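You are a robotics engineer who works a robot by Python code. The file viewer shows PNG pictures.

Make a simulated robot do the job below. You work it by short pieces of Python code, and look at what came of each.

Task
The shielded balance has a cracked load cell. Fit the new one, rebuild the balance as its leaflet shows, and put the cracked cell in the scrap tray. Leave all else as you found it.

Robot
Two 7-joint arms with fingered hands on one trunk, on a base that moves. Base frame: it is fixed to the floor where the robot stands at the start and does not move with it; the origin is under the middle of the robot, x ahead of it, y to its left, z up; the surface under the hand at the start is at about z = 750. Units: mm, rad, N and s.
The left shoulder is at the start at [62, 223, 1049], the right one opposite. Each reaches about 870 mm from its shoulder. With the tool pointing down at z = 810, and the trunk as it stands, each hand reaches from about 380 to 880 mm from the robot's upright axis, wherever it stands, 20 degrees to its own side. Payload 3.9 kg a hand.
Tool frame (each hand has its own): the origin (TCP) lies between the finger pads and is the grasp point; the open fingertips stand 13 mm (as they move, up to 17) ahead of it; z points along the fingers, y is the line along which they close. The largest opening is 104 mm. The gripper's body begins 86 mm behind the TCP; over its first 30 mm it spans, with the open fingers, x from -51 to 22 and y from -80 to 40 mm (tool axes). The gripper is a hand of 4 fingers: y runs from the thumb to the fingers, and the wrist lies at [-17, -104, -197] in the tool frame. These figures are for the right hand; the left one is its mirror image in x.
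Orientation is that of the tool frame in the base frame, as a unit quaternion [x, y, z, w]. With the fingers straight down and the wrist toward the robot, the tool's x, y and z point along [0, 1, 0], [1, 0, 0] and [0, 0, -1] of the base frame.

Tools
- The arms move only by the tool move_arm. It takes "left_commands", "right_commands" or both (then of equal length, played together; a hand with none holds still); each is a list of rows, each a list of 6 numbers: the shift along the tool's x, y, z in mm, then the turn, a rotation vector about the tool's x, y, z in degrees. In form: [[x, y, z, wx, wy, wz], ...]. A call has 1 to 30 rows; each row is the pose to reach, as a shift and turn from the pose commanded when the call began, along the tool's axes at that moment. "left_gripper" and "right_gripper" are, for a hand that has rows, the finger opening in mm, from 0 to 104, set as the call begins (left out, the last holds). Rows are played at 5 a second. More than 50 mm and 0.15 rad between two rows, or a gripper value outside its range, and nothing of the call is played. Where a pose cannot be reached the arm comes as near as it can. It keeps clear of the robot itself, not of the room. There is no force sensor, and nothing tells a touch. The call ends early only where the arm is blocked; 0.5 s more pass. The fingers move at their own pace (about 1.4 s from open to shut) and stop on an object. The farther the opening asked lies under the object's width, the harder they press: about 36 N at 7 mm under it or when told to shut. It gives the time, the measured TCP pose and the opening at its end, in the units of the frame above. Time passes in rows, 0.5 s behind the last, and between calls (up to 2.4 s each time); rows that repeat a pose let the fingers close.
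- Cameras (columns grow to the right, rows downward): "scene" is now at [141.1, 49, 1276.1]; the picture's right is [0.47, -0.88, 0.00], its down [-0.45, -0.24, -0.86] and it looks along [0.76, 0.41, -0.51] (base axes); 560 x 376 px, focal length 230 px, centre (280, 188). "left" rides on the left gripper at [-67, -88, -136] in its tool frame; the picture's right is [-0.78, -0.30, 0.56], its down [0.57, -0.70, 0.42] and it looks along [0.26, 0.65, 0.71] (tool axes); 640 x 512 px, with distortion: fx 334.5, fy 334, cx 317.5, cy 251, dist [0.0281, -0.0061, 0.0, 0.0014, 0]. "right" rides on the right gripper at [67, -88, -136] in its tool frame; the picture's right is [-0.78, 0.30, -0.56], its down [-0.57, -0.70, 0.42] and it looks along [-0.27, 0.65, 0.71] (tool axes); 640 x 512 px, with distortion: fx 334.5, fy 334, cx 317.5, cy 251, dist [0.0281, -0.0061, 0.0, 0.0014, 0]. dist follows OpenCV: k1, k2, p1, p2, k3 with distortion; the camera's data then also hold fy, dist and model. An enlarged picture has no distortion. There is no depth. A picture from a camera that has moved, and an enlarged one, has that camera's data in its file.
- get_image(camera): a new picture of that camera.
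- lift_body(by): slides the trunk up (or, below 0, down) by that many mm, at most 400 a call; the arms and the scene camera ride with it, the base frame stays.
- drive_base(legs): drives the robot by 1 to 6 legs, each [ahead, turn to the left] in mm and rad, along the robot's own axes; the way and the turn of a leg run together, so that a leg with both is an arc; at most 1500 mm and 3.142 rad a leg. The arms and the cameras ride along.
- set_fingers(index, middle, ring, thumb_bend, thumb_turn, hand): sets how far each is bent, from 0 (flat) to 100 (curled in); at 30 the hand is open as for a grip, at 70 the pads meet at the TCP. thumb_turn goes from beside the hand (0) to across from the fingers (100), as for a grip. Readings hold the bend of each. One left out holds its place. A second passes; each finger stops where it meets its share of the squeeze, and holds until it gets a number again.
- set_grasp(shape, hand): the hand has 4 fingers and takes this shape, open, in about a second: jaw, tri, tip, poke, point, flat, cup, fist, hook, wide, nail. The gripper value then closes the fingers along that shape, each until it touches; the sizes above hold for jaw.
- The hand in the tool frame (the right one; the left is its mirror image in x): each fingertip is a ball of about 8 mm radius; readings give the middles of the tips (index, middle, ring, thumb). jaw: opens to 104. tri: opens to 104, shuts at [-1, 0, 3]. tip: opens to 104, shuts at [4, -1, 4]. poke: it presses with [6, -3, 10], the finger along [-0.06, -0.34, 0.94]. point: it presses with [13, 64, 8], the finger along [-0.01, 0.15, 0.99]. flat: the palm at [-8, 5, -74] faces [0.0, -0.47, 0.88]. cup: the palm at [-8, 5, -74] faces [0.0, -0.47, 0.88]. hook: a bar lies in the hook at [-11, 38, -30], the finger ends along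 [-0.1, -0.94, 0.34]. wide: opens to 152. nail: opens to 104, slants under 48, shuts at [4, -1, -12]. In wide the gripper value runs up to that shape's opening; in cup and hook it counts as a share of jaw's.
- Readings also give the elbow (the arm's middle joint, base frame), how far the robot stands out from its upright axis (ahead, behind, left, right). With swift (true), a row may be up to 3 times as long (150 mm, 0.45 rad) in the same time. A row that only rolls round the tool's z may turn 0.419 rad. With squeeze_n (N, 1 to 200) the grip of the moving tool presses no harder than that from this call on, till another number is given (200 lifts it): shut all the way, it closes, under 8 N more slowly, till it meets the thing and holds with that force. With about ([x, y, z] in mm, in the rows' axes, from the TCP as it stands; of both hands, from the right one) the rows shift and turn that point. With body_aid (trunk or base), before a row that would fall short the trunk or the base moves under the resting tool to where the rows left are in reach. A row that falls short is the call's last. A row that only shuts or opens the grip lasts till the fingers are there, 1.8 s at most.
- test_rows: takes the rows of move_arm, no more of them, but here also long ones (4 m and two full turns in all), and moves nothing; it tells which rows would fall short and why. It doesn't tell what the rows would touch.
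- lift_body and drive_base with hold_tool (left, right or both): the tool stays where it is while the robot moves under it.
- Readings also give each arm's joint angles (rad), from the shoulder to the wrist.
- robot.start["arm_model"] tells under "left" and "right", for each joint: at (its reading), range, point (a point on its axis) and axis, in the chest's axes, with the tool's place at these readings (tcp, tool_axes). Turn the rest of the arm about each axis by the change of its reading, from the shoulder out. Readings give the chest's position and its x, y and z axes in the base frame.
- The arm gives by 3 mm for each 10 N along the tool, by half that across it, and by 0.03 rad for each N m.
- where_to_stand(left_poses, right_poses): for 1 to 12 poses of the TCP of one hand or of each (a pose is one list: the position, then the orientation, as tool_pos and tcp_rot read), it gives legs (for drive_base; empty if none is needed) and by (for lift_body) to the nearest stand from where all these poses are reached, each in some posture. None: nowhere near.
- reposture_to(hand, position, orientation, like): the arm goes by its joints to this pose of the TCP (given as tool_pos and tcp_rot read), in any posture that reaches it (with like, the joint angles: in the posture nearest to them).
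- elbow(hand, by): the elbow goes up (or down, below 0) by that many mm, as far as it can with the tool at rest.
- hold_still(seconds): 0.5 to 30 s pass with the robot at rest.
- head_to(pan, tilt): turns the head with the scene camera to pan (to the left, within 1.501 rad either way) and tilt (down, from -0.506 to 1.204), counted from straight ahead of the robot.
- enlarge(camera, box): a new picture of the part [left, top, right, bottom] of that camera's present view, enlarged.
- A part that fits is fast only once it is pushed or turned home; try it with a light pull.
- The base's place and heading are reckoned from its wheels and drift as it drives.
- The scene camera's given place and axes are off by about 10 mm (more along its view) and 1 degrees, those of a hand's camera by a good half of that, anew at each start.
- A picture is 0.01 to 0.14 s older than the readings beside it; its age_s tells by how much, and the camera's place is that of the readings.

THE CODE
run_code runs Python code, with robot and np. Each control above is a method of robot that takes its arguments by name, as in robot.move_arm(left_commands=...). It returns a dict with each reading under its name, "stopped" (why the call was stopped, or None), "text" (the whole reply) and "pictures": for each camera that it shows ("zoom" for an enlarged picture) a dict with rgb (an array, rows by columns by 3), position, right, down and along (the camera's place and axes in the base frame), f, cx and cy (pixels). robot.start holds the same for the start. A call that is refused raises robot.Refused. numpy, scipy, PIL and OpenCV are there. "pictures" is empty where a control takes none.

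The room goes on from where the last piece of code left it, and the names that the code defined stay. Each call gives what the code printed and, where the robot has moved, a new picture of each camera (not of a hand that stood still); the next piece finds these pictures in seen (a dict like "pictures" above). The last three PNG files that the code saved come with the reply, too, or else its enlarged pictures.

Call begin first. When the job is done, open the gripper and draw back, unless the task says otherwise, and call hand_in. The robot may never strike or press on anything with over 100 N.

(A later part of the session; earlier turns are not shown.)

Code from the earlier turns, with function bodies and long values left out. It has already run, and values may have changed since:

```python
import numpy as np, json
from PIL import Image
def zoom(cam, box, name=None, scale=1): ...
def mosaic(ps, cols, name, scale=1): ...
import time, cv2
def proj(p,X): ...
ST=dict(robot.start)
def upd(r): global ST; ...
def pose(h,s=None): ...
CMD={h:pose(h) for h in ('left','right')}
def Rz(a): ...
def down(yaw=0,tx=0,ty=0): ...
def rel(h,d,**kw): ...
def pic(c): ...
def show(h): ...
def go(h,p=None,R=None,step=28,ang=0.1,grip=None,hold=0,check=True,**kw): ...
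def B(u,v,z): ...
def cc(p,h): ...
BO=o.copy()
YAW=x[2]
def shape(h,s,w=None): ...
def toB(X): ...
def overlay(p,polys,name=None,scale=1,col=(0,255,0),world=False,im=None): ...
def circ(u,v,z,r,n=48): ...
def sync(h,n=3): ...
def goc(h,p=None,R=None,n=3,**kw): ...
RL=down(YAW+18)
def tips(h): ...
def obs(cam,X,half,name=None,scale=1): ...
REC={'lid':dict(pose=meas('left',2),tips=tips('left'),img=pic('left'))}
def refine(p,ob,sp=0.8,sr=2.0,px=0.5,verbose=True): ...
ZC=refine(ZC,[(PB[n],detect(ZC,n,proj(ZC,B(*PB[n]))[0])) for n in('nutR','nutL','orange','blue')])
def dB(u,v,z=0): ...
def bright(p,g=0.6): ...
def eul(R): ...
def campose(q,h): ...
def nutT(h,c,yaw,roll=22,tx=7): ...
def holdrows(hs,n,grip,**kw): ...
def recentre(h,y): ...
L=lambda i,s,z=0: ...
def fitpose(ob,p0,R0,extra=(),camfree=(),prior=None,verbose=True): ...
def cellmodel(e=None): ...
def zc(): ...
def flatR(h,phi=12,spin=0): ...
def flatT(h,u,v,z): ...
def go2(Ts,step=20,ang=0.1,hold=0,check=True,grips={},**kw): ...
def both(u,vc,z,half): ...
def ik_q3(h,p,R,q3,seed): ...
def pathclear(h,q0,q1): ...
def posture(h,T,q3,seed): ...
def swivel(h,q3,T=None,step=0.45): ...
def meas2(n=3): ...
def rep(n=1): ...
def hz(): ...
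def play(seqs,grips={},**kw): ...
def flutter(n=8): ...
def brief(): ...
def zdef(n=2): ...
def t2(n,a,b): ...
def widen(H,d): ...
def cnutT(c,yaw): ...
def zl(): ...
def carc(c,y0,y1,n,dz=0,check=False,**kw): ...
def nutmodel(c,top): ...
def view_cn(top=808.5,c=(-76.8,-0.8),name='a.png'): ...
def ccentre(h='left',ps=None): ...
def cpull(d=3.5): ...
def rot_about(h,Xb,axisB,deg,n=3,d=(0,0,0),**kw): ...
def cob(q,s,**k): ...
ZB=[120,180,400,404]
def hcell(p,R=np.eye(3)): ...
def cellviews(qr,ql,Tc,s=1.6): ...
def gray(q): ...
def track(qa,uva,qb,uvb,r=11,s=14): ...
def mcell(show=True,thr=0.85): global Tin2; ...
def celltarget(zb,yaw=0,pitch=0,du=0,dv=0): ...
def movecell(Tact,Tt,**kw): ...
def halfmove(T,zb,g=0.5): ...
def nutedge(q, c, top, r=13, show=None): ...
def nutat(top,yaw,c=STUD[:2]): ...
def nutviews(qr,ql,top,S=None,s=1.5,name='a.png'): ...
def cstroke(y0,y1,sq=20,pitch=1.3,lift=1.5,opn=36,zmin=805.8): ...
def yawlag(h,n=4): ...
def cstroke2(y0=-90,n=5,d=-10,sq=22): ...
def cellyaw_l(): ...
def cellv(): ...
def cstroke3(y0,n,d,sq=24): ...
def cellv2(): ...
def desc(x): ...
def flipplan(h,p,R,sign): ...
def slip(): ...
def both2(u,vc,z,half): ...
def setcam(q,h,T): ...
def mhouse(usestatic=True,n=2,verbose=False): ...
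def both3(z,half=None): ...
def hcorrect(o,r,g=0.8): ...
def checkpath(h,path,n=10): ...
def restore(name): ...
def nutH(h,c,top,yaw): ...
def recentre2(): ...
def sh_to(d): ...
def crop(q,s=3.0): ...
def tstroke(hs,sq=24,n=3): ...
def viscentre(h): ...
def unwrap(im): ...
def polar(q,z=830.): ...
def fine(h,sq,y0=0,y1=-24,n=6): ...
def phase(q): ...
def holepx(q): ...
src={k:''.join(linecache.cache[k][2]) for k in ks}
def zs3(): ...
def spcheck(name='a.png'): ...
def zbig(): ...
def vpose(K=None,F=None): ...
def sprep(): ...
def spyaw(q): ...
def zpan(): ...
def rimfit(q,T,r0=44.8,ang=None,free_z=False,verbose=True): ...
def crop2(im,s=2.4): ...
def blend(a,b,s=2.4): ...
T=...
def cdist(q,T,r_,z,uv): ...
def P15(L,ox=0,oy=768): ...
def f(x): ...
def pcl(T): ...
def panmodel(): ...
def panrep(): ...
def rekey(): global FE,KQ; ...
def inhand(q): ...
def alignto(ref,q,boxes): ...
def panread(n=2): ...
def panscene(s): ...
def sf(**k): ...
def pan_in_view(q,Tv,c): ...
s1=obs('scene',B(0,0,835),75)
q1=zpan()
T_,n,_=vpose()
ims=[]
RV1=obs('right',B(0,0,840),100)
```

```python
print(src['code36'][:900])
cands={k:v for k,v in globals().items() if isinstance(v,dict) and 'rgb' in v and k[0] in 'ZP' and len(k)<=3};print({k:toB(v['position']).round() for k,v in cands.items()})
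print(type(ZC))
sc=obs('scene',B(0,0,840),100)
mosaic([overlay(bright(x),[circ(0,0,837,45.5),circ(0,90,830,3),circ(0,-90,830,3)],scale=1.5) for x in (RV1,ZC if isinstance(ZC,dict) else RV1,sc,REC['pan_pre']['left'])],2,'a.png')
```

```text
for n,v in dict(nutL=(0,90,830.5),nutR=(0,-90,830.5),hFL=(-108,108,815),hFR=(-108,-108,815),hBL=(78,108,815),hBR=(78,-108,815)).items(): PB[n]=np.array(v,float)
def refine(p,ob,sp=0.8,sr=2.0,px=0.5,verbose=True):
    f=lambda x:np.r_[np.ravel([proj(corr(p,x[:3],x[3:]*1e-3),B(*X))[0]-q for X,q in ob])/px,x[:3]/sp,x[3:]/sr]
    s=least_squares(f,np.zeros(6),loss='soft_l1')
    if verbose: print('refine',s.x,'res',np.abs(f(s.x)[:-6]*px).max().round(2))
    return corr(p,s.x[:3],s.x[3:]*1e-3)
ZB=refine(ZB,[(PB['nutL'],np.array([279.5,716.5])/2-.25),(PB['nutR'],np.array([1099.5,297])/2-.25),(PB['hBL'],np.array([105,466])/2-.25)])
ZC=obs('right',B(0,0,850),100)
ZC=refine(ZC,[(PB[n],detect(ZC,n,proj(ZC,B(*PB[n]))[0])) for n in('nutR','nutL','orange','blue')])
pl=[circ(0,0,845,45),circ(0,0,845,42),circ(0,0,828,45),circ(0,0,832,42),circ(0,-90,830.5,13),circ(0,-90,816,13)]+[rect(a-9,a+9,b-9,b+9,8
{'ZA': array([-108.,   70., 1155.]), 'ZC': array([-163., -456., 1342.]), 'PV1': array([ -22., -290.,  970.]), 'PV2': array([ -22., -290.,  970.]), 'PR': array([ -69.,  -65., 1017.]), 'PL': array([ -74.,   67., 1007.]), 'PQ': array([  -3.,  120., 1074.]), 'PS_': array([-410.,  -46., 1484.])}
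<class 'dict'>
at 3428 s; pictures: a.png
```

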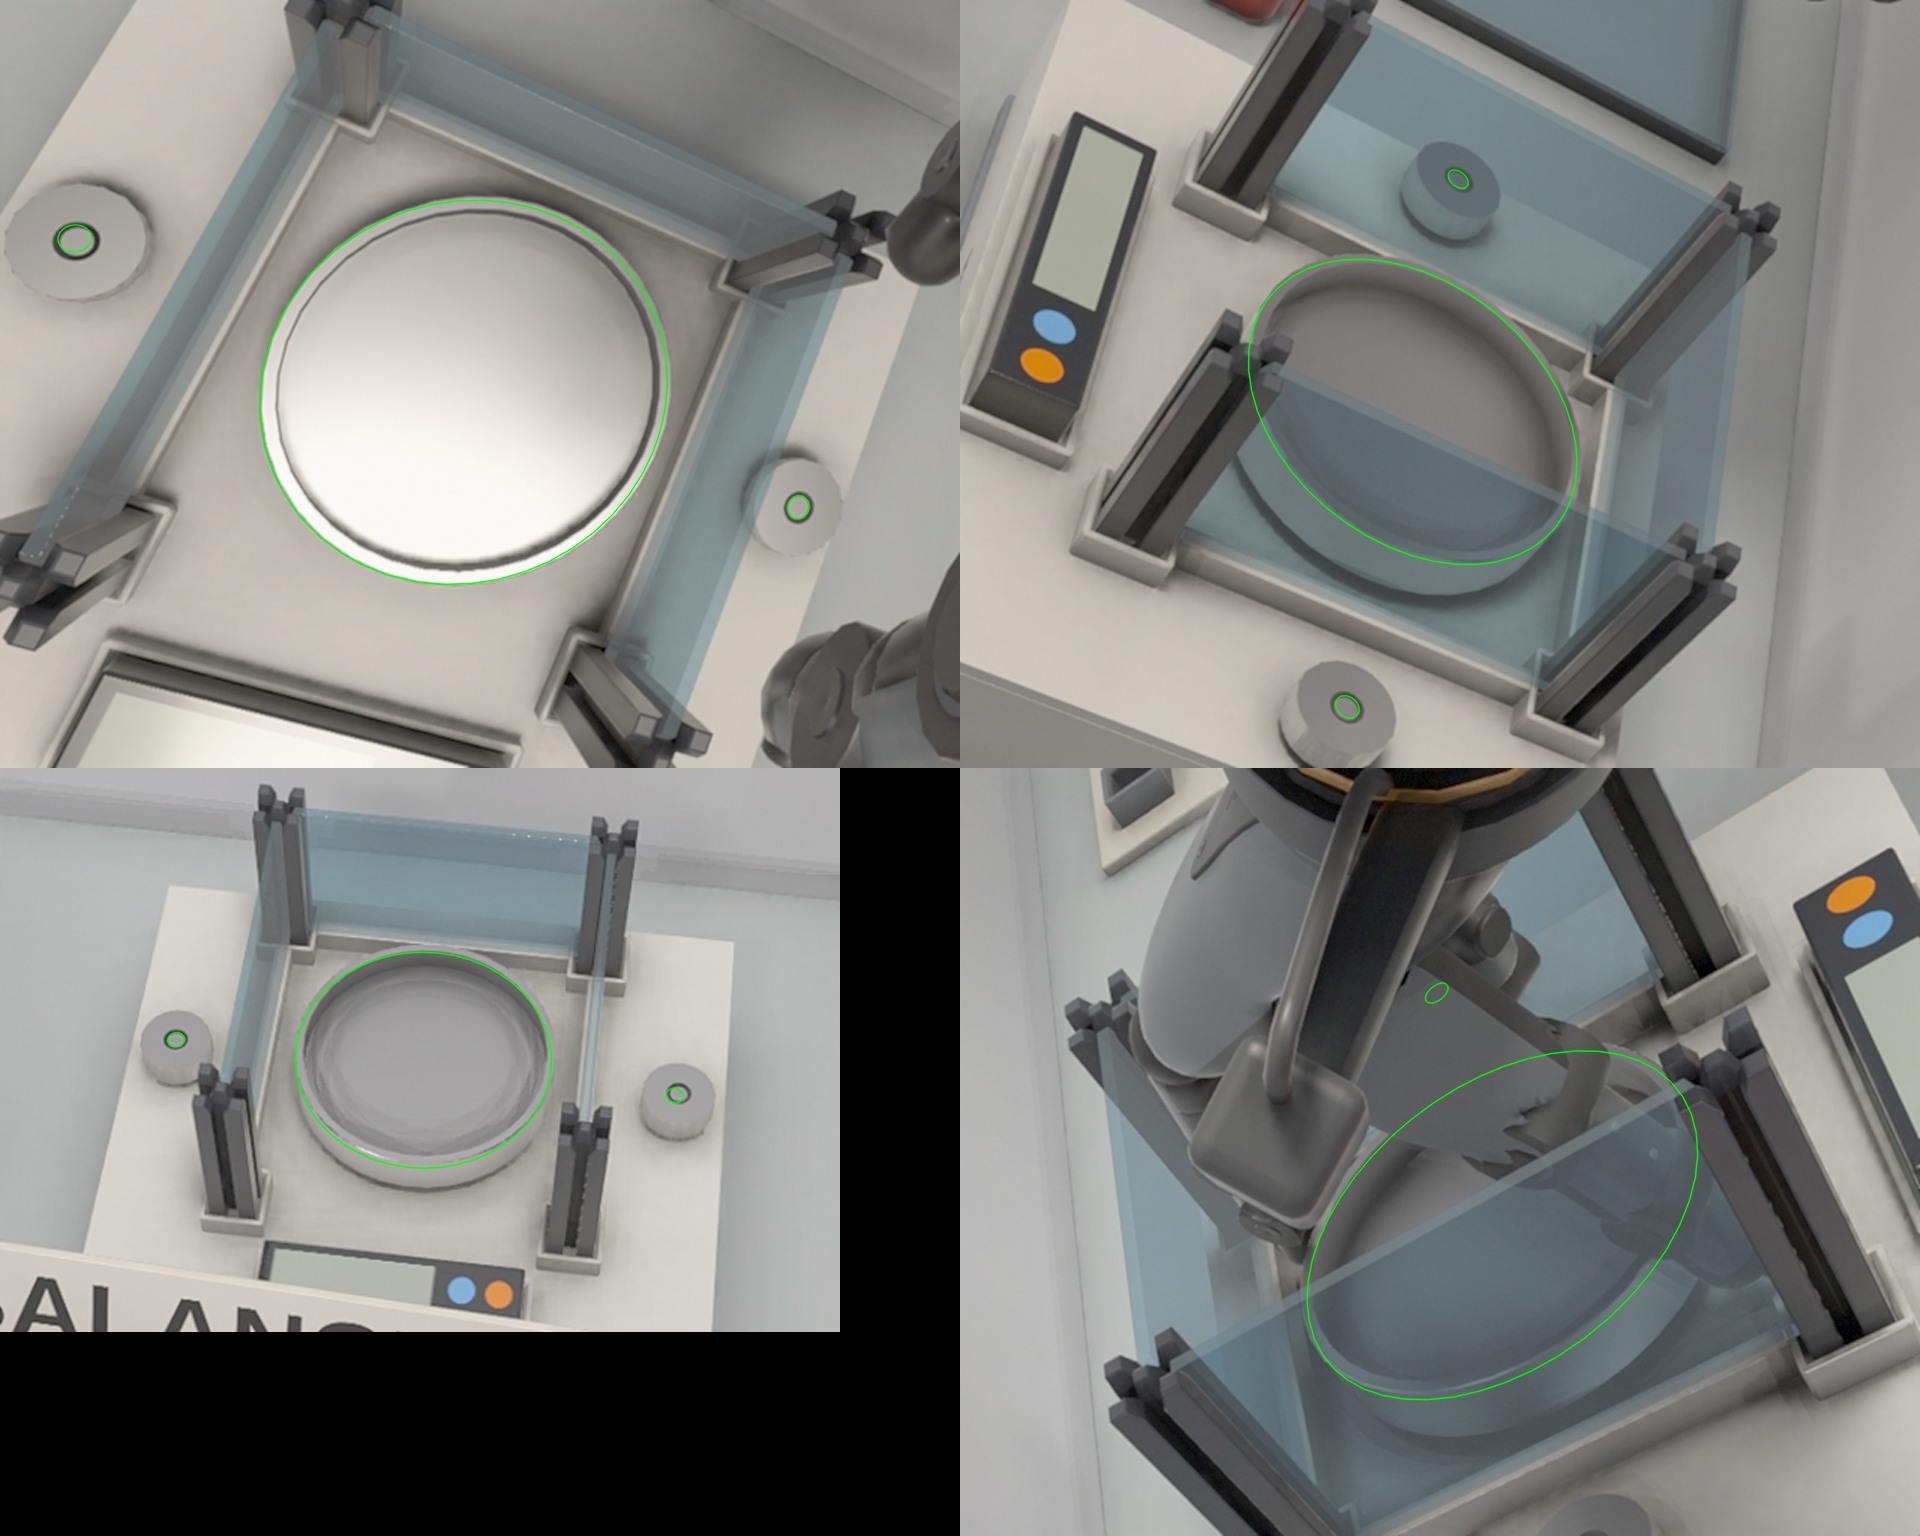

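```python
T=nutT('right',(30,-230,900),14,32,5);checkpath('right',[T]);go('right',*T,step=18);show('right')
RV2=obs('right',B(0,0,840),100)
def studs(q):
    out=[]
    for v in (90,-90):
        c=proj(q,B(0,v,830))[0];g=gray(q);rr=np.linalg.norm(proj(q,B(4,v,830))[0]-c);best=None
        th=np.linspace(0,6.28,40);U=lambda r_:proj(q,np.c_[r_*np.cos(th),v+r_*np.sin(th),np.full(40,830.)]@Rz(YAW).T+BO)
        a,b,d=U(3.6),U(1.5),U(6)
        if not(5<c[0]<g.shape[1]-5 and 5<c[1]<g.shape[0]-5): continue
        def sm(P): return cv2.remap(g,P[None,:,0].astype(np.float32),P[None,:,1].astype(np.float32),cv2.INTER_LINEAR).mean()
        sc_=[(sm(a+[x,y])*2-sm(b+[x,y])-sm(d+[x,y]),x,y) for x in np.arange(-8,8.1,.25) for y in np.arange(-8,8.1,.25)]
        s_,x,y=min(sc_)
        if s_<-15: out.append(((0,v,830),c+[x,y]))
    return refine(q,out,verbose=False) if out else q
VV=[studs(x) for x in (RV1,RV2,sc,ZC)]
mosaic([overlay(bright(x),[circ(0,0,838,45.5),circ(0,0,820.7,45.5),circ(0,90,830,3.6),circ(0,-90,830,3.6)],scale=1.5) for x in VV],2,'a.png')
mosaic([rimfit(x,(B(0,0,838),Rz(YAW))) for x in VV],2,'b.png')
```

```text
ik fail
right [  32. -235.  900.] [ 0.74  1.18 -1.12  1.48 -1.42  0.56 -2.9 ] 136.0
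Traceback (most recent call last):
  File "code264", line 1, in <module>
    T=nutT('right',(30,-230,900),14,32,5);checkpath('right',[T]);go('right',*T,step=18);show('right')
                                                                 ~~^^^^^^^^^^^^^^^^^^^^
  File "code12", line 20, in go
    if not ok: raise RuntimeError(t)
               ^^^^^^^^^^^^^^^^^^^^^
RuntimeError: right hand would fall short: row 7, 8 (row 7: joint 7 at its end (1 is at the shoulder); short by 6.0 mm and 0.035 rad; another posture of the arm reaches the last pose; with body_aid the robot looks for a place from which the rows are in reach)
right fingertips at the last pose, as now bent (base frame): [[795.0, 286.0, 899.0], [776.0, 232.0, 933.0], [779.0, 211.0, 931.0], [727.0, 251.0, 902.0]]
at 3428 s; pictures: scene
```

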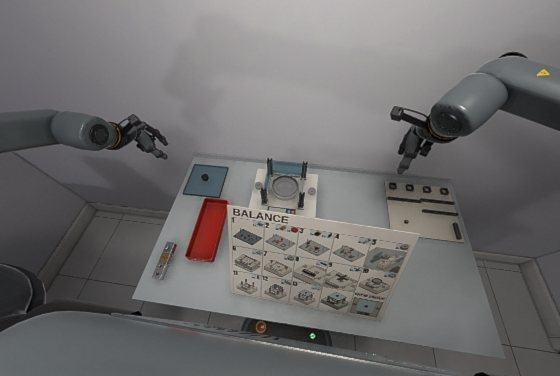

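```python
T=nutT('right',(30,-215,885),-4,30,5);ok=checkpath('right',[T]);go('right',*T,step=18);show('right')
RV2=obs('right',B(0,0,840),100)
def studs(q):
    out=[]
    for v in (90,-90):
        c=proj(q,B(0,v,830))[0];g=gray(q)
        th=np.linspace(0,6.28,40);U=lambda r_:proj(q,np.c_[r_*np.cos(th),v+r_*np.sin(th),np.full(40,830.)]@Rz(YAW).T+BO)
        a,b,d=U(3.6),U(1.5),U(6)
        if not(5<c[0]<g.shape[1]-5 and 5<c[1]<g.shape[0]-5): continue
        def sm(P): return cv2.remap(g,P[None,:,0].astype(np.float32),P[None,:,1].astype(np.float32),cv2.INTER_LINEAR).mean()
        sc_=[(sm(a+[x,y])*2-sm(b+[x,y])-sm(d+[x,y]),x,y) for x in np.arange(-8,8.1,.25) for y in np.arange(-8,8.1,.25)]
        s_,x,y=min(sc_)
        if s_<-15: out.append(((0,v,830),c+[x,y]))
    return refine(q,out,verbose=False) if out else q
VV=[studs(x) for x in (RV1,RV2,sc,ZC)]
mosaic([overlay(bright(x),[circ(0,0,838,45.5),circ(0,0,820.7,45.5),circ(0,90,830,3.6),circ(0,-90,830,3.6)],scale=1.5) for x in VV],2,'a.png')
mosaic([rimfit(x,(B(0,0,838),Rz(YAW))) for x in VV],2,'b.png');print([toB(x['position']).round() for x in VV])
```

```text
right [  31. -220.  885.] [ 0.77  1.12 -1.22  1.49 -1.77  0.36 -2.37] 84.0
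right tcp [761.5 276.1 886. ] err [-0.65 -3.9   0.61] [-0.27  0.01 -0.18] w 60.7 q [ 0.75  1.13 -1.21  1.5  -1.78  0.37 -2.37] elbow [458.0, -46.4, 1217.1] {'wrist': 83, 'fore': 127, 'upper': 246, 'hand': 98, 'cam': 119} chest [172.0, 377.5, 1296.6]
[array([ -12.,   23., 1144.]), array([ -45., -228., 1052.]), array([-410.,  -46., 1484.]), array([-163., -456., 1342.])]
at 3430 s; pictures: scene, right, a.png, b.png
```

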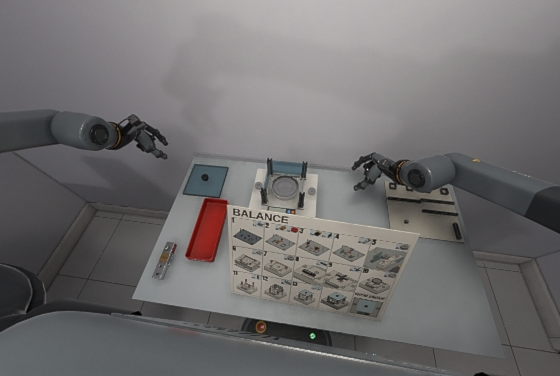

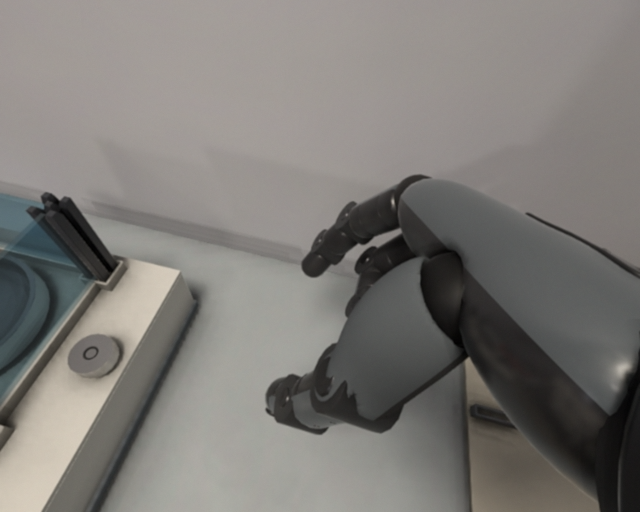

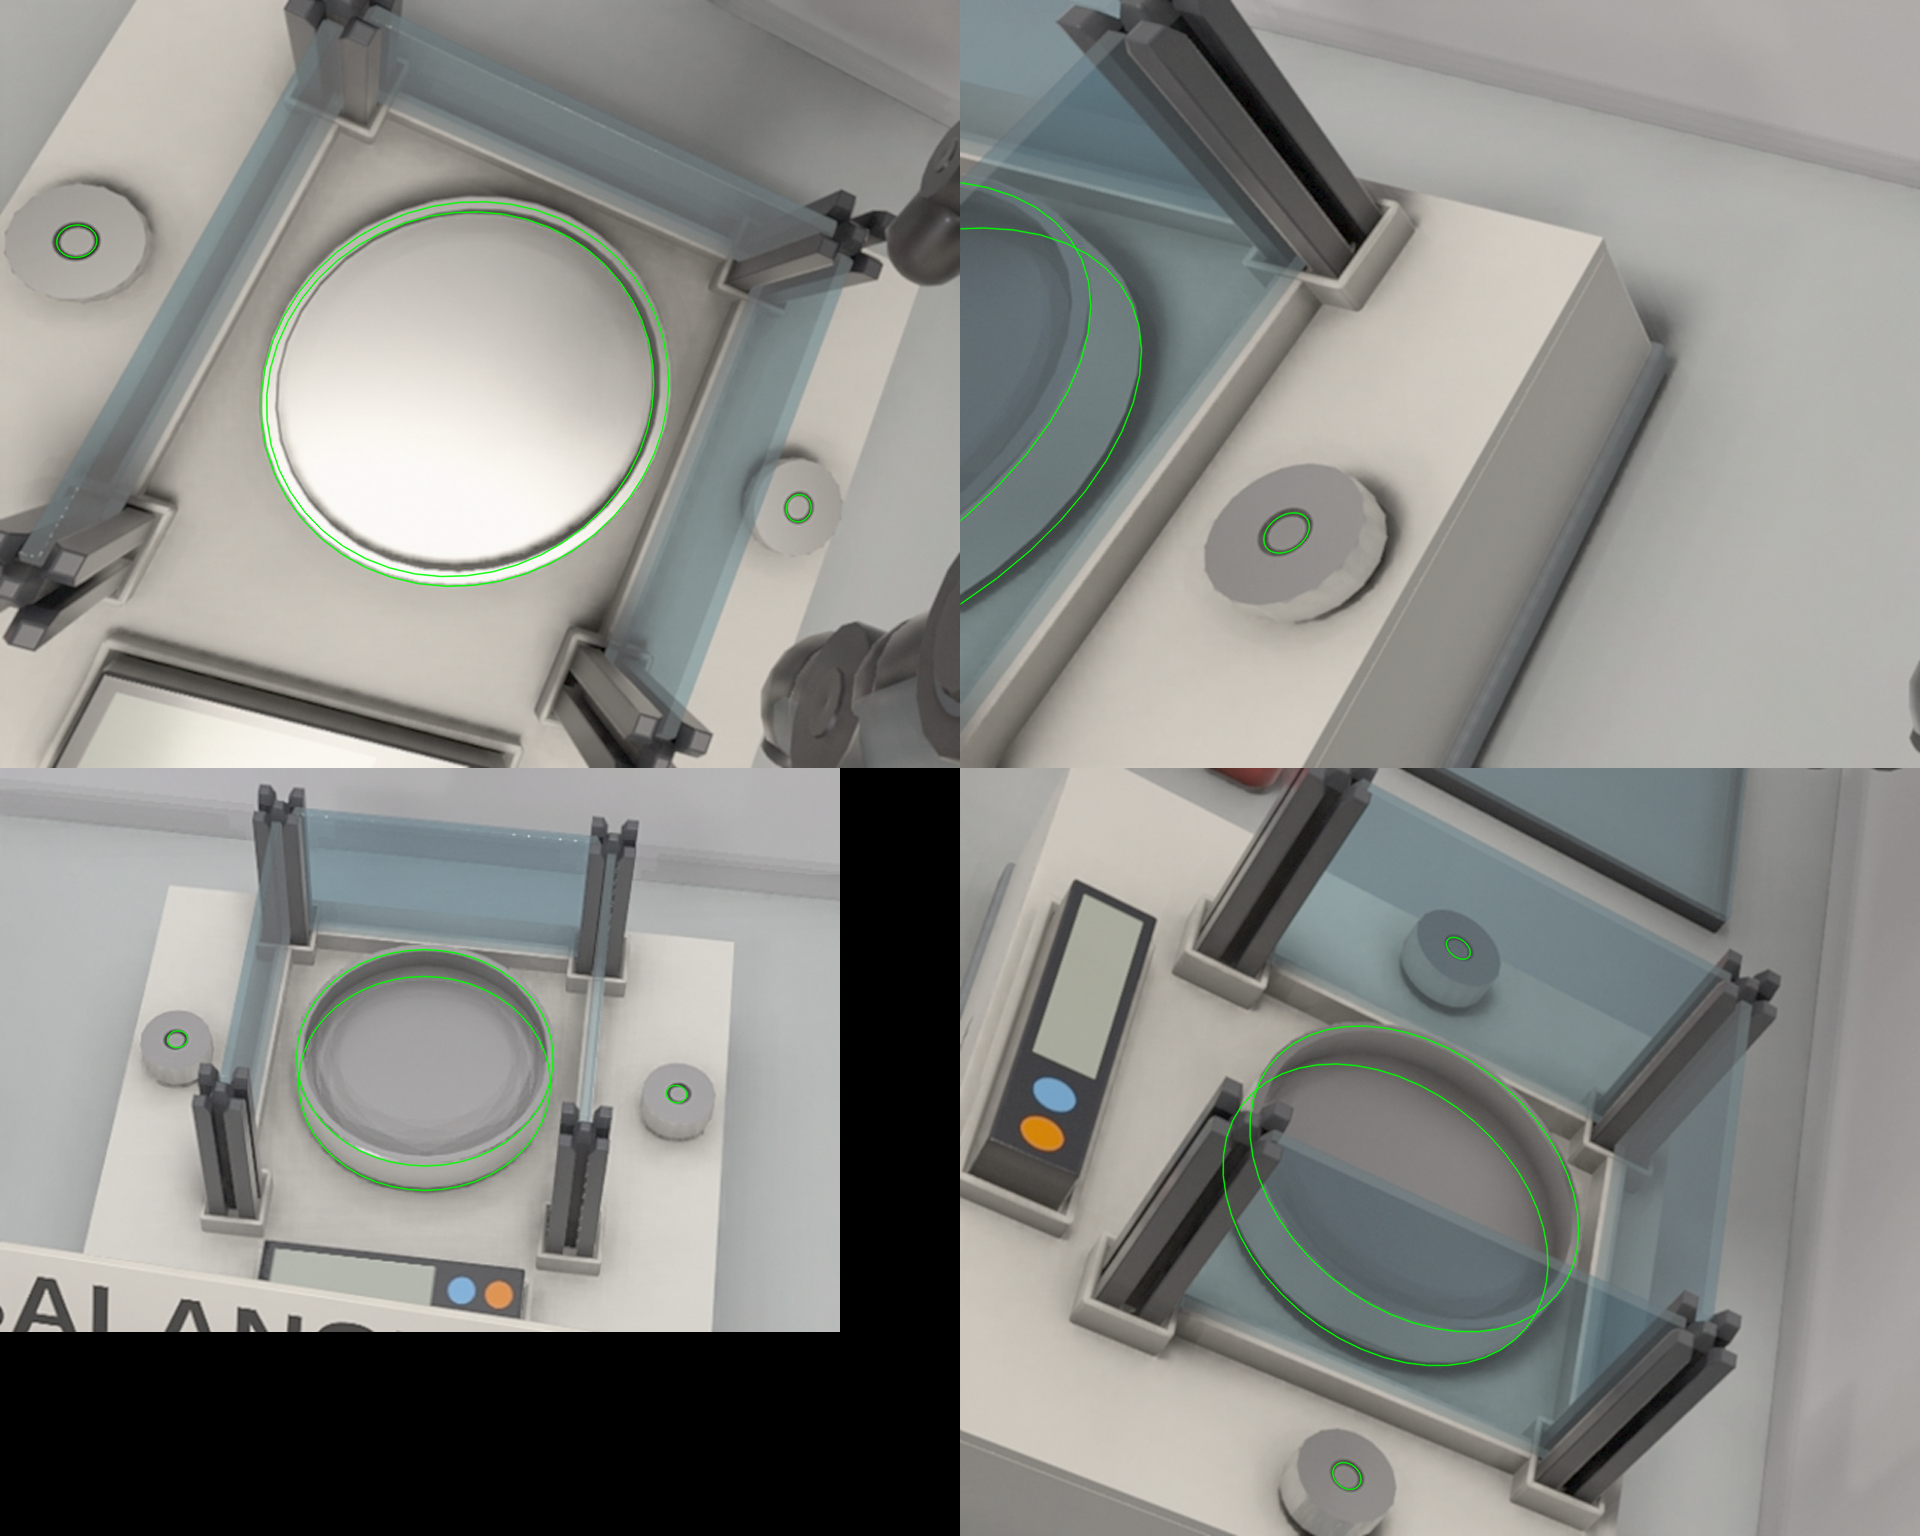

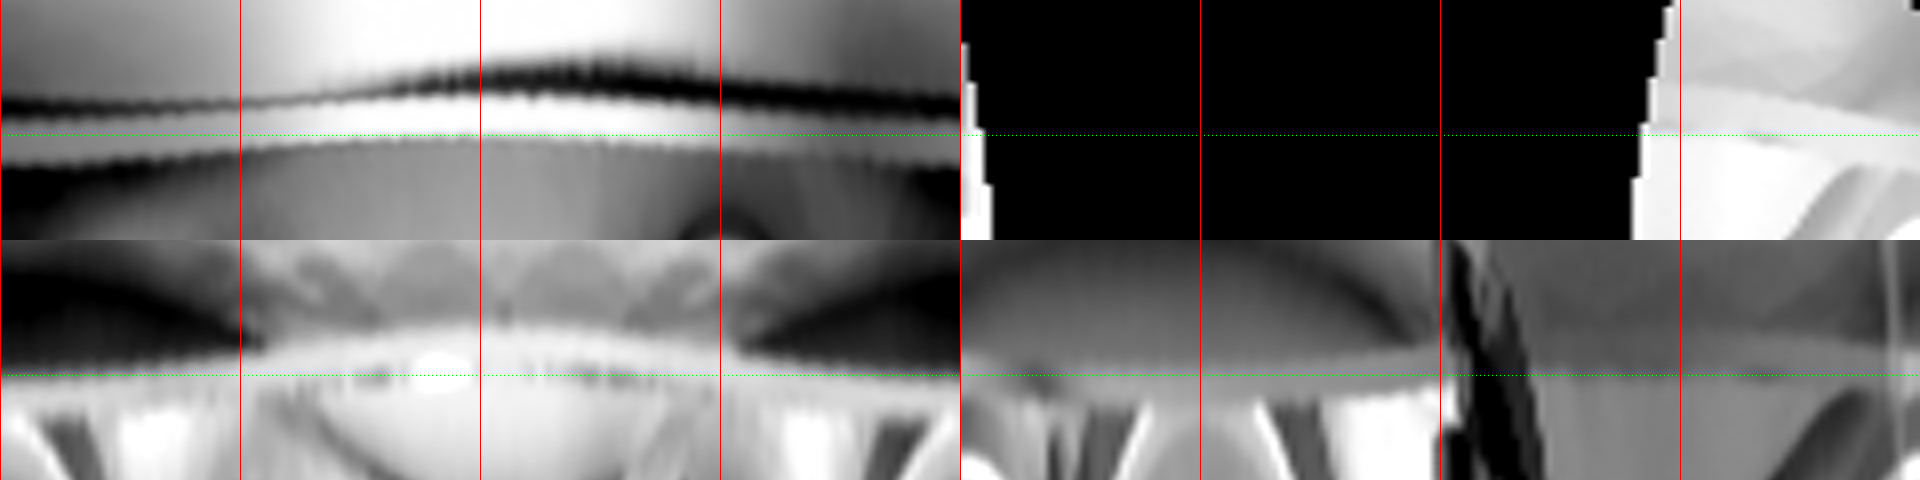

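```python
go('right',B(0,-360,1020),down(YAW-20,10),step=18);show('right')
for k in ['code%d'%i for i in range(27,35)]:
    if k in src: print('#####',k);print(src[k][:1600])
print(desc(REC['lid']),desc(REC['lid_park']),eul(REC['lid']['pose'][1]),eul(REC['lid_park']['pose'][1]))
mosaic([bright(v) for v in list(REC['lid'].values())+[REC['lid_park']['img']] if isinstance(v,dict) and 'rgb' in v],2,'a.png',1.4)
```

```text
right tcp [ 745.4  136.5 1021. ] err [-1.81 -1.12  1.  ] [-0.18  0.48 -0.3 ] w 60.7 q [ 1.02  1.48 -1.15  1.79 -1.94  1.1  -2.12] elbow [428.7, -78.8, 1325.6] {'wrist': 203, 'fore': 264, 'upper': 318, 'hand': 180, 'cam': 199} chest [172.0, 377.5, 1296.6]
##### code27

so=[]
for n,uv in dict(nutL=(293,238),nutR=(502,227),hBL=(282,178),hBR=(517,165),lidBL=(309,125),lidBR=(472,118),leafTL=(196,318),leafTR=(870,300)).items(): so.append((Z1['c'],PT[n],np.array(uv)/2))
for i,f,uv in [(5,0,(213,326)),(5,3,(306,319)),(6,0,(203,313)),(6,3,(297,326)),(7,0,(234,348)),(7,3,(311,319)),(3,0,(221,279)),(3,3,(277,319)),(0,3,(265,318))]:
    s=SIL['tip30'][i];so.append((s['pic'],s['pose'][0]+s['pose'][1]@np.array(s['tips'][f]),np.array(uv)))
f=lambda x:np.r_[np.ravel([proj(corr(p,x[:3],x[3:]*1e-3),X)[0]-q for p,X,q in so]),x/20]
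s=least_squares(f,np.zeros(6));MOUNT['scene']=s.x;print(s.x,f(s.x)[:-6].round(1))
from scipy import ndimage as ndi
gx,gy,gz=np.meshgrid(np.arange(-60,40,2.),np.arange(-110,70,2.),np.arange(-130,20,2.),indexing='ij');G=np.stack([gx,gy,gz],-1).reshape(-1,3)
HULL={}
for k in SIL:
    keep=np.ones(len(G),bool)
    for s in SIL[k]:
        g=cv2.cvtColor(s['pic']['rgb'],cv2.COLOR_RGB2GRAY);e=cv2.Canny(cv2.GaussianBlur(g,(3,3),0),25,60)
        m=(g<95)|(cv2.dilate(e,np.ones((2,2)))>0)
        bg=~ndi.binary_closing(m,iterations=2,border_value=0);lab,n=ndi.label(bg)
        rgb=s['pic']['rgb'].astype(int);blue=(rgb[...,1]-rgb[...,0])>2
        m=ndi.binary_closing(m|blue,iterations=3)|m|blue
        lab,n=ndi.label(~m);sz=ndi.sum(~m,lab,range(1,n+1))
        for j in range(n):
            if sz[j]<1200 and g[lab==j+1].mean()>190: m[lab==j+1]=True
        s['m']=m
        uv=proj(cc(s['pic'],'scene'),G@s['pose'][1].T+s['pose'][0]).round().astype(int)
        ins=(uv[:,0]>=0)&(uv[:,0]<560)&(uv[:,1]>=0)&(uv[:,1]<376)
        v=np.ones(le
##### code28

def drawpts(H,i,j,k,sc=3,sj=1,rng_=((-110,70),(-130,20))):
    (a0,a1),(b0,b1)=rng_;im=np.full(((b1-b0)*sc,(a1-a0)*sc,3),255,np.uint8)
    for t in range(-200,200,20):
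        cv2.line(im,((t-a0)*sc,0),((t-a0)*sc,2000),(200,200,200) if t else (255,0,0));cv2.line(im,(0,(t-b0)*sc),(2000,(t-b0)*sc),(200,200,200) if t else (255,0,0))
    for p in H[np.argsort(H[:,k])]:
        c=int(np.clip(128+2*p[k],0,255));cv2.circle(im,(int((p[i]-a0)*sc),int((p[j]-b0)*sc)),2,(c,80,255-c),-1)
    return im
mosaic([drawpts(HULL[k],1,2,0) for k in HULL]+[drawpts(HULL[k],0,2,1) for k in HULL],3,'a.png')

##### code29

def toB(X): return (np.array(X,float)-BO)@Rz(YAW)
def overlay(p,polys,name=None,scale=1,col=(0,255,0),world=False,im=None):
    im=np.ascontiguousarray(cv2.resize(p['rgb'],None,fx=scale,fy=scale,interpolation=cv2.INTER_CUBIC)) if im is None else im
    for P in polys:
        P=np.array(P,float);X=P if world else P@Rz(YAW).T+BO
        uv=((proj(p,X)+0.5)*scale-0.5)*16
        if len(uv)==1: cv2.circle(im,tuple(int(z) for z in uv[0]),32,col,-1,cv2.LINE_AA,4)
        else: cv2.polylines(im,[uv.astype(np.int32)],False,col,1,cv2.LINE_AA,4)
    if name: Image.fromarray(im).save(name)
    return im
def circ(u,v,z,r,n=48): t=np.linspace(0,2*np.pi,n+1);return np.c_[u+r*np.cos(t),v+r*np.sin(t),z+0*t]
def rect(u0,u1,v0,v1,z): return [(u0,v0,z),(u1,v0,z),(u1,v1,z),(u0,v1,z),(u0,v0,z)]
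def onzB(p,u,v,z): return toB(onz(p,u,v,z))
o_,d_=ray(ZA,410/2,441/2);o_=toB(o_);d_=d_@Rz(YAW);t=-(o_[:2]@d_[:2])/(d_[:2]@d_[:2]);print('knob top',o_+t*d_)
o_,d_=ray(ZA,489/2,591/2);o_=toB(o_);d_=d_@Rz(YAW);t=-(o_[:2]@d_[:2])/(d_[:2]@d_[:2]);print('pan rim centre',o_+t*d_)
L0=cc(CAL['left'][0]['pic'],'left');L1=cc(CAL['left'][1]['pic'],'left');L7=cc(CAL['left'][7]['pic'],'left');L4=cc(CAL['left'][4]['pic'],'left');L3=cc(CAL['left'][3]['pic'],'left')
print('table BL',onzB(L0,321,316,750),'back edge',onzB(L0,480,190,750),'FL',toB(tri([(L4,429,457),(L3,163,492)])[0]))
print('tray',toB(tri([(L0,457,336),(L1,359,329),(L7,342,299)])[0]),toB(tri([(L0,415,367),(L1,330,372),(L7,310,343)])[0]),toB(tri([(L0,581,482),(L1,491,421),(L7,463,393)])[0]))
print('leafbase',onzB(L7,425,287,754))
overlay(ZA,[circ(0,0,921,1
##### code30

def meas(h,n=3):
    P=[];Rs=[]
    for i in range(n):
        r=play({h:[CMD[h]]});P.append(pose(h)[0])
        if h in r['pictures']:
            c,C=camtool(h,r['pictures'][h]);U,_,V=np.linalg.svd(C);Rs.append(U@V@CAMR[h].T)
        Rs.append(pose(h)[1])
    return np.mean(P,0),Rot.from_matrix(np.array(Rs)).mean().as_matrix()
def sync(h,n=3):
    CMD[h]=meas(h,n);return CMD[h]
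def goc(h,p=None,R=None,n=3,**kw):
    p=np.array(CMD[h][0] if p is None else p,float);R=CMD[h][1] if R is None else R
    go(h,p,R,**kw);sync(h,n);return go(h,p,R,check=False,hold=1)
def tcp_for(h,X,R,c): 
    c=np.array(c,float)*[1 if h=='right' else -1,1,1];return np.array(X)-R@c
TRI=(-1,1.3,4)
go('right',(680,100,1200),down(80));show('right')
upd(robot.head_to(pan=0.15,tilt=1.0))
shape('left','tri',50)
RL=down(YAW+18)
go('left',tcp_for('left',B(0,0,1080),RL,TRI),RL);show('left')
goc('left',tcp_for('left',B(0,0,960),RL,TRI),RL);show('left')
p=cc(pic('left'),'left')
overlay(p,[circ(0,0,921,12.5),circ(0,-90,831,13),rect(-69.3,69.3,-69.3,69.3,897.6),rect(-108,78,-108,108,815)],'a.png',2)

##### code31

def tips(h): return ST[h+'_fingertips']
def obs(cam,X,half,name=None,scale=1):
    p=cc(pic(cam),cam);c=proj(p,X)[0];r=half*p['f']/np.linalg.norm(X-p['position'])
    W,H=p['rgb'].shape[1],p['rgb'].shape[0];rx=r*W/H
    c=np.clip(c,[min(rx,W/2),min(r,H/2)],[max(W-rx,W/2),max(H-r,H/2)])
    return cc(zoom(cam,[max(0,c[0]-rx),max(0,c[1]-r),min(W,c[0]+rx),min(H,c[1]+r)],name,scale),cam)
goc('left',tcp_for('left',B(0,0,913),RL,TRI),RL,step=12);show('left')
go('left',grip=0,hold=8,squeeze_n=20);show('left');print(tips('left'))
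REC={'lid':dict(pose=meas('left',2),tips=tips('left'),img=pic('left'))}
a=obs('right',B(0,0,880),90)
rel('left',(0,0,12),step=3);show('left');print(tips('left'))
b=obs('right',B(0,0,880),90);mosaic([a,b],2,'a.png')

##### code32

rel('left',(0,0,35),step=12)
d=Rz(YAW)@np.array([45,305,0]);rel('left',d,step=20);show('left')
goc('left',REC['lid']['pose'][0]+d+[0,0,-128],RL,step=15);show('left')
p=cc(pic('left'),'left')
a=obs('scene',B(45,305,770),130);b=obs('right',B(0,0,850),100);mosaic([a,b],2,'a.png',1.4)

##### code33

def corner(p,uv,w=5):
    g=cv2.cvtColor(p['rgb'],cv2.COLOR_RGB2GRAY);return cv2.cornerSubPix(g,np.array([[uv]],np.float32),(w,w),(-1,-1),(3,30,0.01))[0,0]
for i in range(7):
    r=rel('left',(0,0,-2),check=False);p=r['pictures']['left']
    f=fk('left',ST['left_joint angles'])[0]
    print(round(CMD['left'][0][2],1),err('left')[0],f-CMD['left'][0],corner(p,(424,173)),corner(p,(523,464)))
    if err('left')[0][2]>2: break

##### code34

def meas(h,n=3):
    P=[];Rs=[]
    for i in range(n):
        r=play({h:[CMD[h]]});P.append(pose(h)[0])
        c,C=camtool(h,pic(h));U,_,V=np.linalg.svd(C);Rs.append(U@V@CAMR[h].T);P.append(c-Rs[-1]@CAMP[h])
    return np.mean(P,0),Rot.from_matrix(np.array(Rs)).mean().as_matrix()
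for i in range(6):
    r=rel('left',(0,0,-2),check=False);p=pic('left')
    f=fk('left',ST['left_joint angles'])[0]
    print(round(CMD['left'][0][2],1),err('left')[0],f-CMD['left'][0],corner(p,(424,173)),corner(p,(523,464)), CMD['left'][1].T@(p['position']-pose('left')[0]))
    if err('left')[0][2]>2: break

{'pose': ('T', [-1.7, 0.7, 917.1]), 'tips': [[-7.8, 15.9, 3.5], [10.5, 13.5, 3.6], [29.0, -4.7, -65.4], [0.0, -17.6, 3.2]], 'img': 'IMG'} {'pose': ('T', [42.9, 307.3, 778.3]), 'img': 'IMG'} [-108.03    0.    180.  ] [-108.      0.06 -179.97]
at 3433 s; pictures: scene, right, a.png
```

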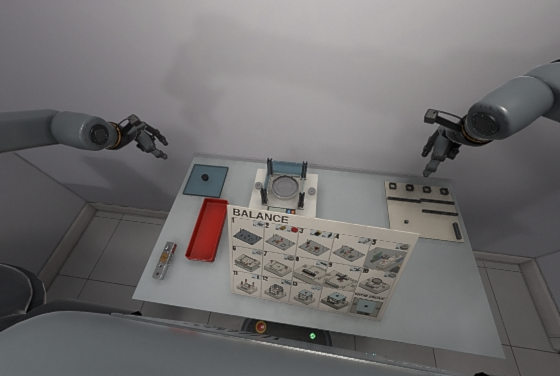

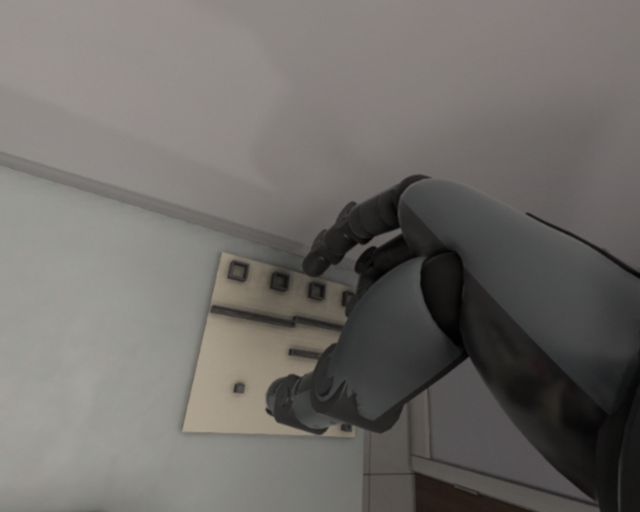

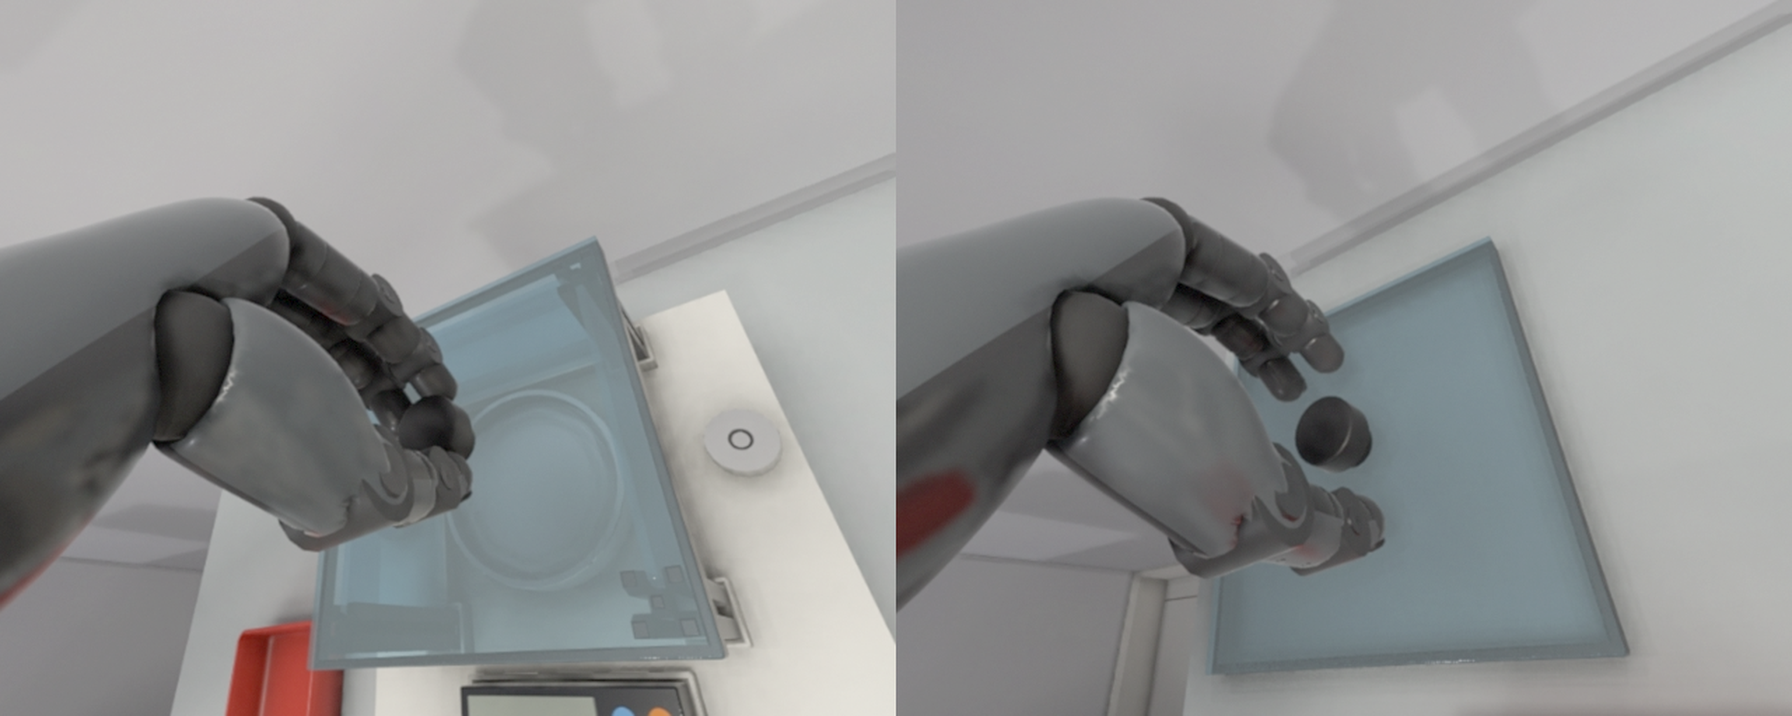

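```python
Lk=REC['lid_park']['pose'];L0_=REC['lid']['pose']
shape('left','tri',50);sync('left',1)
pl=[(B(35,320,950),RL),(Lk[0]+[0,0,45],Lk[1]),Lk,(Lk[0]+[0,0,190],Lk[1]),(L0_[0]+[0,0,50],L0_[1]),L0_]
checkpath('left',pl)
for q3 in (-1.0,-1.2,-1.4,-1.7):
    try: print(q3,ik_q3('left',*pl[0],q3,[0.9,1.5,q3,1.8,-1.8,0.8,-2.1]).round(2))
    except AssertionError: print(q3,'no')
```

```text
left [ 35. 320. 950.] [ 1.07  1.51 -1.46  1.65 -2.12  0.69 -2.05] 176.0
left [ 43. 307. 823.] [ 0.93  1.21 -1.49  1.38 -2.37  0.57 -1.85] 158.0
left [ 43. 307. 778.] [ 0.87  1.1  -1.49  1.25 -2.44  0.51 -1.81] 164.0
left [ 43. 307. 968.] [ 1.11  1.5  -1.45  1.66 -2.1   0.74 -2.06] 158.0
left [ -2.   1. 967.] [ 1.26  0.84 -1.39  1.79 -2.38  1.39 -1.47] 113.0
left [ -2.   1. 917.] [ 1.2   0.78 -1.44  1.72 -2.47  1.33 -1.43] 84.0
-1.0 [ 0.71  1.47 -1.    1.65 -2.17  0.79 -2.16]
-1.2 [ 0.87  1.5  -1.2   1.65 -2.14  0.74 -2.11]
-1.4 [ 1.03  1.51 -1.4   1.65 -2.12  0.7  -2.06]
-1.7 [ 1.27  1.5  -1.7   1.65 -2.1   0.63 -1.99]
at 3437 s; pictures: scene, left
```

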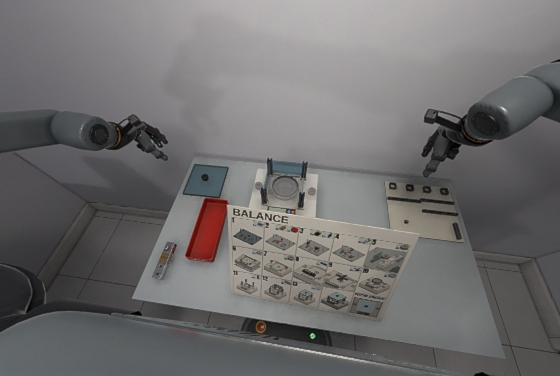

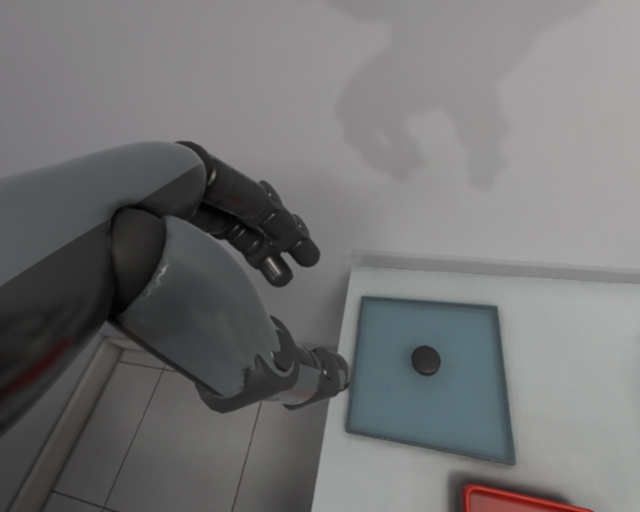

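```python
go('left',*pl[0],step=15,ang=0.07)
goc('left',*pl[1],step=15);show('left')
goc('left',Lk[0]+[0,0,10],Lk[1],step=8)
go('left',*Lk,step=4,check=False,hold=1);show('left')
l0=cc(REC['lid']['img'],'left');lk=cc(REC['lid_park']['img'],'left');f=cc(pic('left'),'left')
print(alignto(l0,f,[np.array(x,float) for x in [(424,173),(516,466),(226,474)]]),alignto(lk,f,[np.array(x,float) for x in [(424,173),(520,466),(226,478),(312,308)]]))
def cropl(im,s=2.0): return im[int(140*s):int(512*s),int(180*s):int(600*s)]
mosaic([cropl(blend(l0,f,2.0)),cropl(blend(lk,f,2.0))],2,'a.png')
```

```text
left tcp [716.4 807.2 821.7] err [ 1.69  1.69 -1.6 ] [-0.    0.31 -0.22] w 49.1 q [ 0.94  1.21 -1.5   1.36 -2.36  0.56 -1.86] elbow [376.4, 856.6, 1255.0] {'wrist': 168, 'fore': 230, 'upper': 307, 'hand': 181, 'cam': 166} chest [172.1, 377.5, 1296.1]
left tcp [714.8 806.3 778.6] err [0.09 0.79 0.3 ] [-0.07  0.21 -0.22] w 49.1 q [ 0.88  1.1  -1.5   1.25 -2.43  0.51 -1.81] elbow [383.5, 840.8, 1225.2] {'wrist': 167, 'fore': 217, 'upper': 287, 'hand': 183, 'cam': 178} chest [172.0, 377.5, 1296.2]
[([-2.0, -0.5], 0.98), ([-6.4, 6.3], 0.8), ([12.0, -7.0], 0.5)] [([-1.3, -0.2], 1.0), ([-2.0, -2.9], 1.0), ([0.4, -1.7], 0.99), ([-1.0, -0.2], 0.99)]
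at 3447 s; pictures: scene, left, a.png
```

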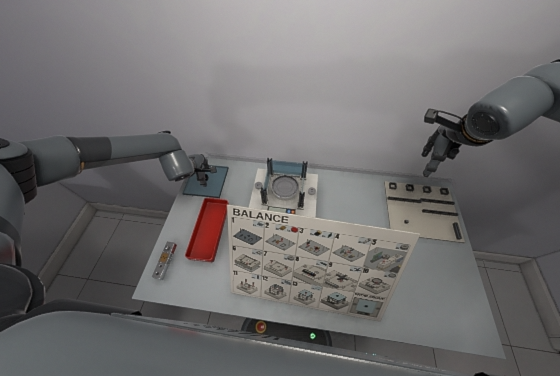

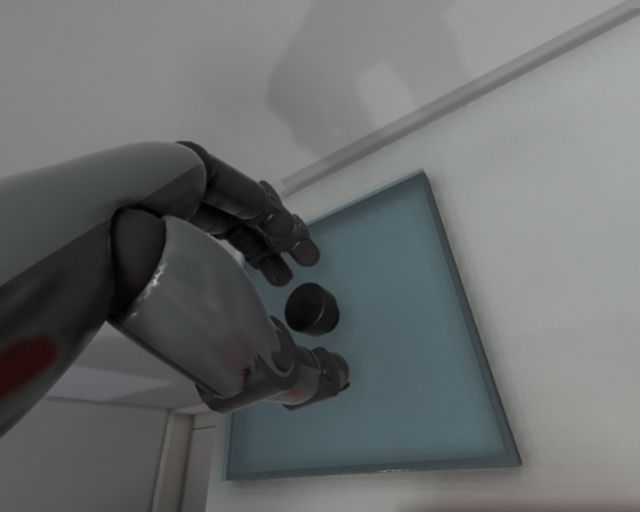

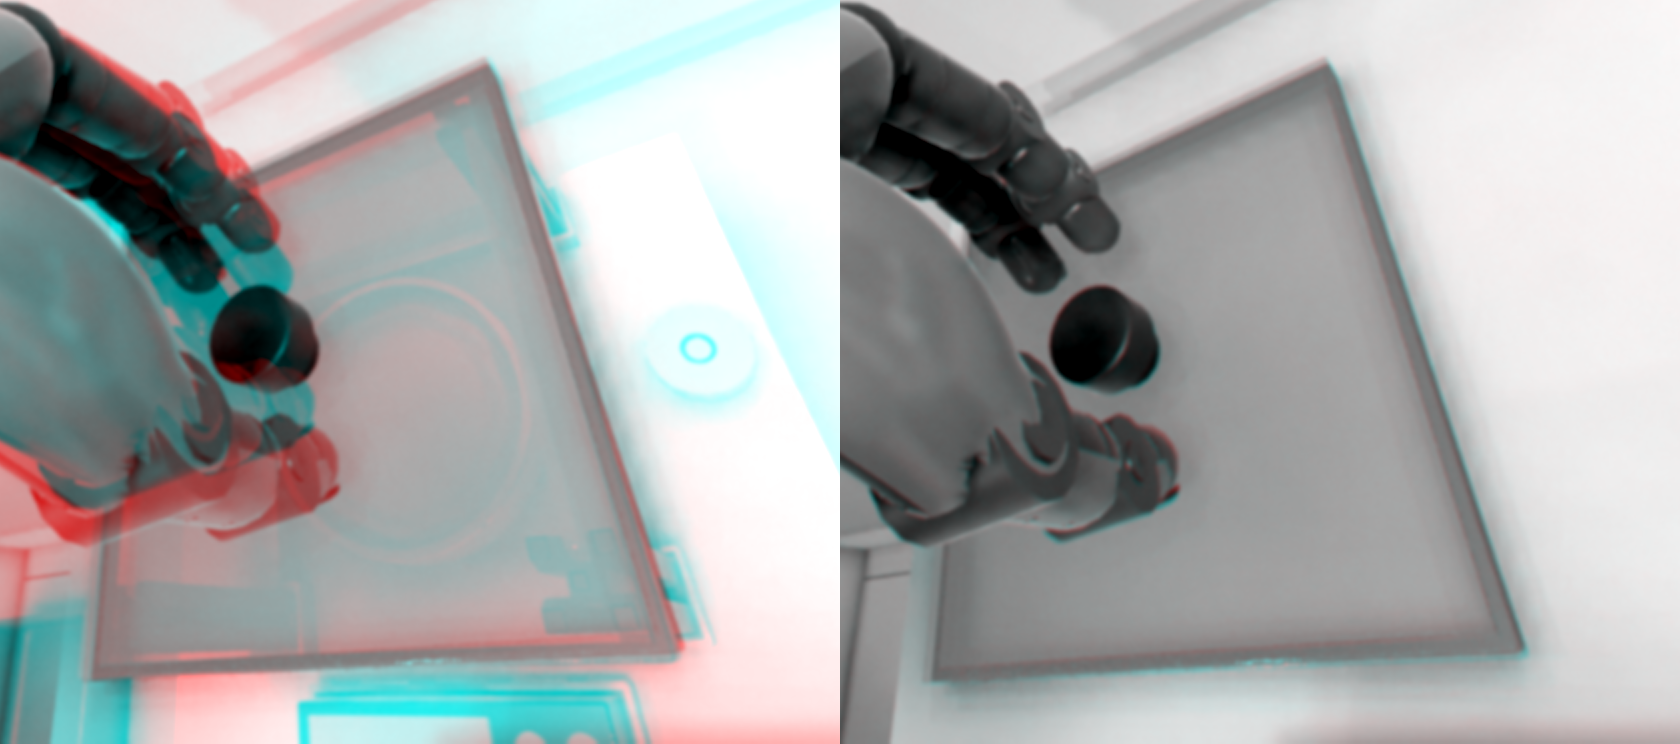

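```python
go('left',grip=0,hold=8,squeeze_n=20,check=False);print(tips('left'),ST['left_width'])
rel('left',(0,0,15),step=3,check=False);f1=cc(pic('left'),'left');print(tips('left'),ST['left_width'])
rel('left',(-20,0,60),step=10);go('left',B(20,300,975),step=15)
go('left',L0_[0]+[0,0,55],L0_[1],step=16)
goc('left',L0_[0]+[0,0,28],L0_[1],step=8);show('left');print(tips('left'))
def zl(): return cc(zoom('left',[190,150,640,510]),'left')
LQ=zl();f=cc(pic('left'),'left')
Image.fromarray(cv2.resize(bright(LQ)['rgb'],None,fx=2.5,fy=2.5,interpolation=cv2.INTER_CUBIC)).save('a.png')
LS=obs('scene',B(0,0,890),100)
mosaic([cropl(blend(l0,f,2.0)),cv2.resize(bright(LS)['rgb'],None,fx=1.9,fy=1.9,interpolation=cv2.INTER_CUBIC)],2,'b.png',0.9)
```

```text
[[-7.1, 15.1, 4.6], [11.2, 14.6, 2.6], [29.6, -4.0, -64.2], [0.2, -18.0, 2.9]] 14.4
[[-7.1, 15.1, 4.6], [11.2, 14.6, 2.6], [29.6, -4.0, -64.2], [0.2, -18.0, 2.9]] 14.1
left tcp [704.  496.4 945.9] err [-0.9  0.6  0.8] [-0.1   0.06 -0.25] w 13.9 q [ 1.21  0.81 -1.39  1.77 -2.43  1.37 -1.47] elbow [475.0, 767.7, 1261.7] {'wrist': 104, 'fore': 166, 'upper': 246, 'hand': 100, 'cam': 111} chest [172.2, 377.5, 1296.4]
[[-7.1, 15.1, 4.6], [10.6, 14.0, 3.8], [29.6, -4.0, -64.2], [-1.1, -17.9, 2.7]]
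at 3462 s; pictures: scene, left, a.png, b.png
```

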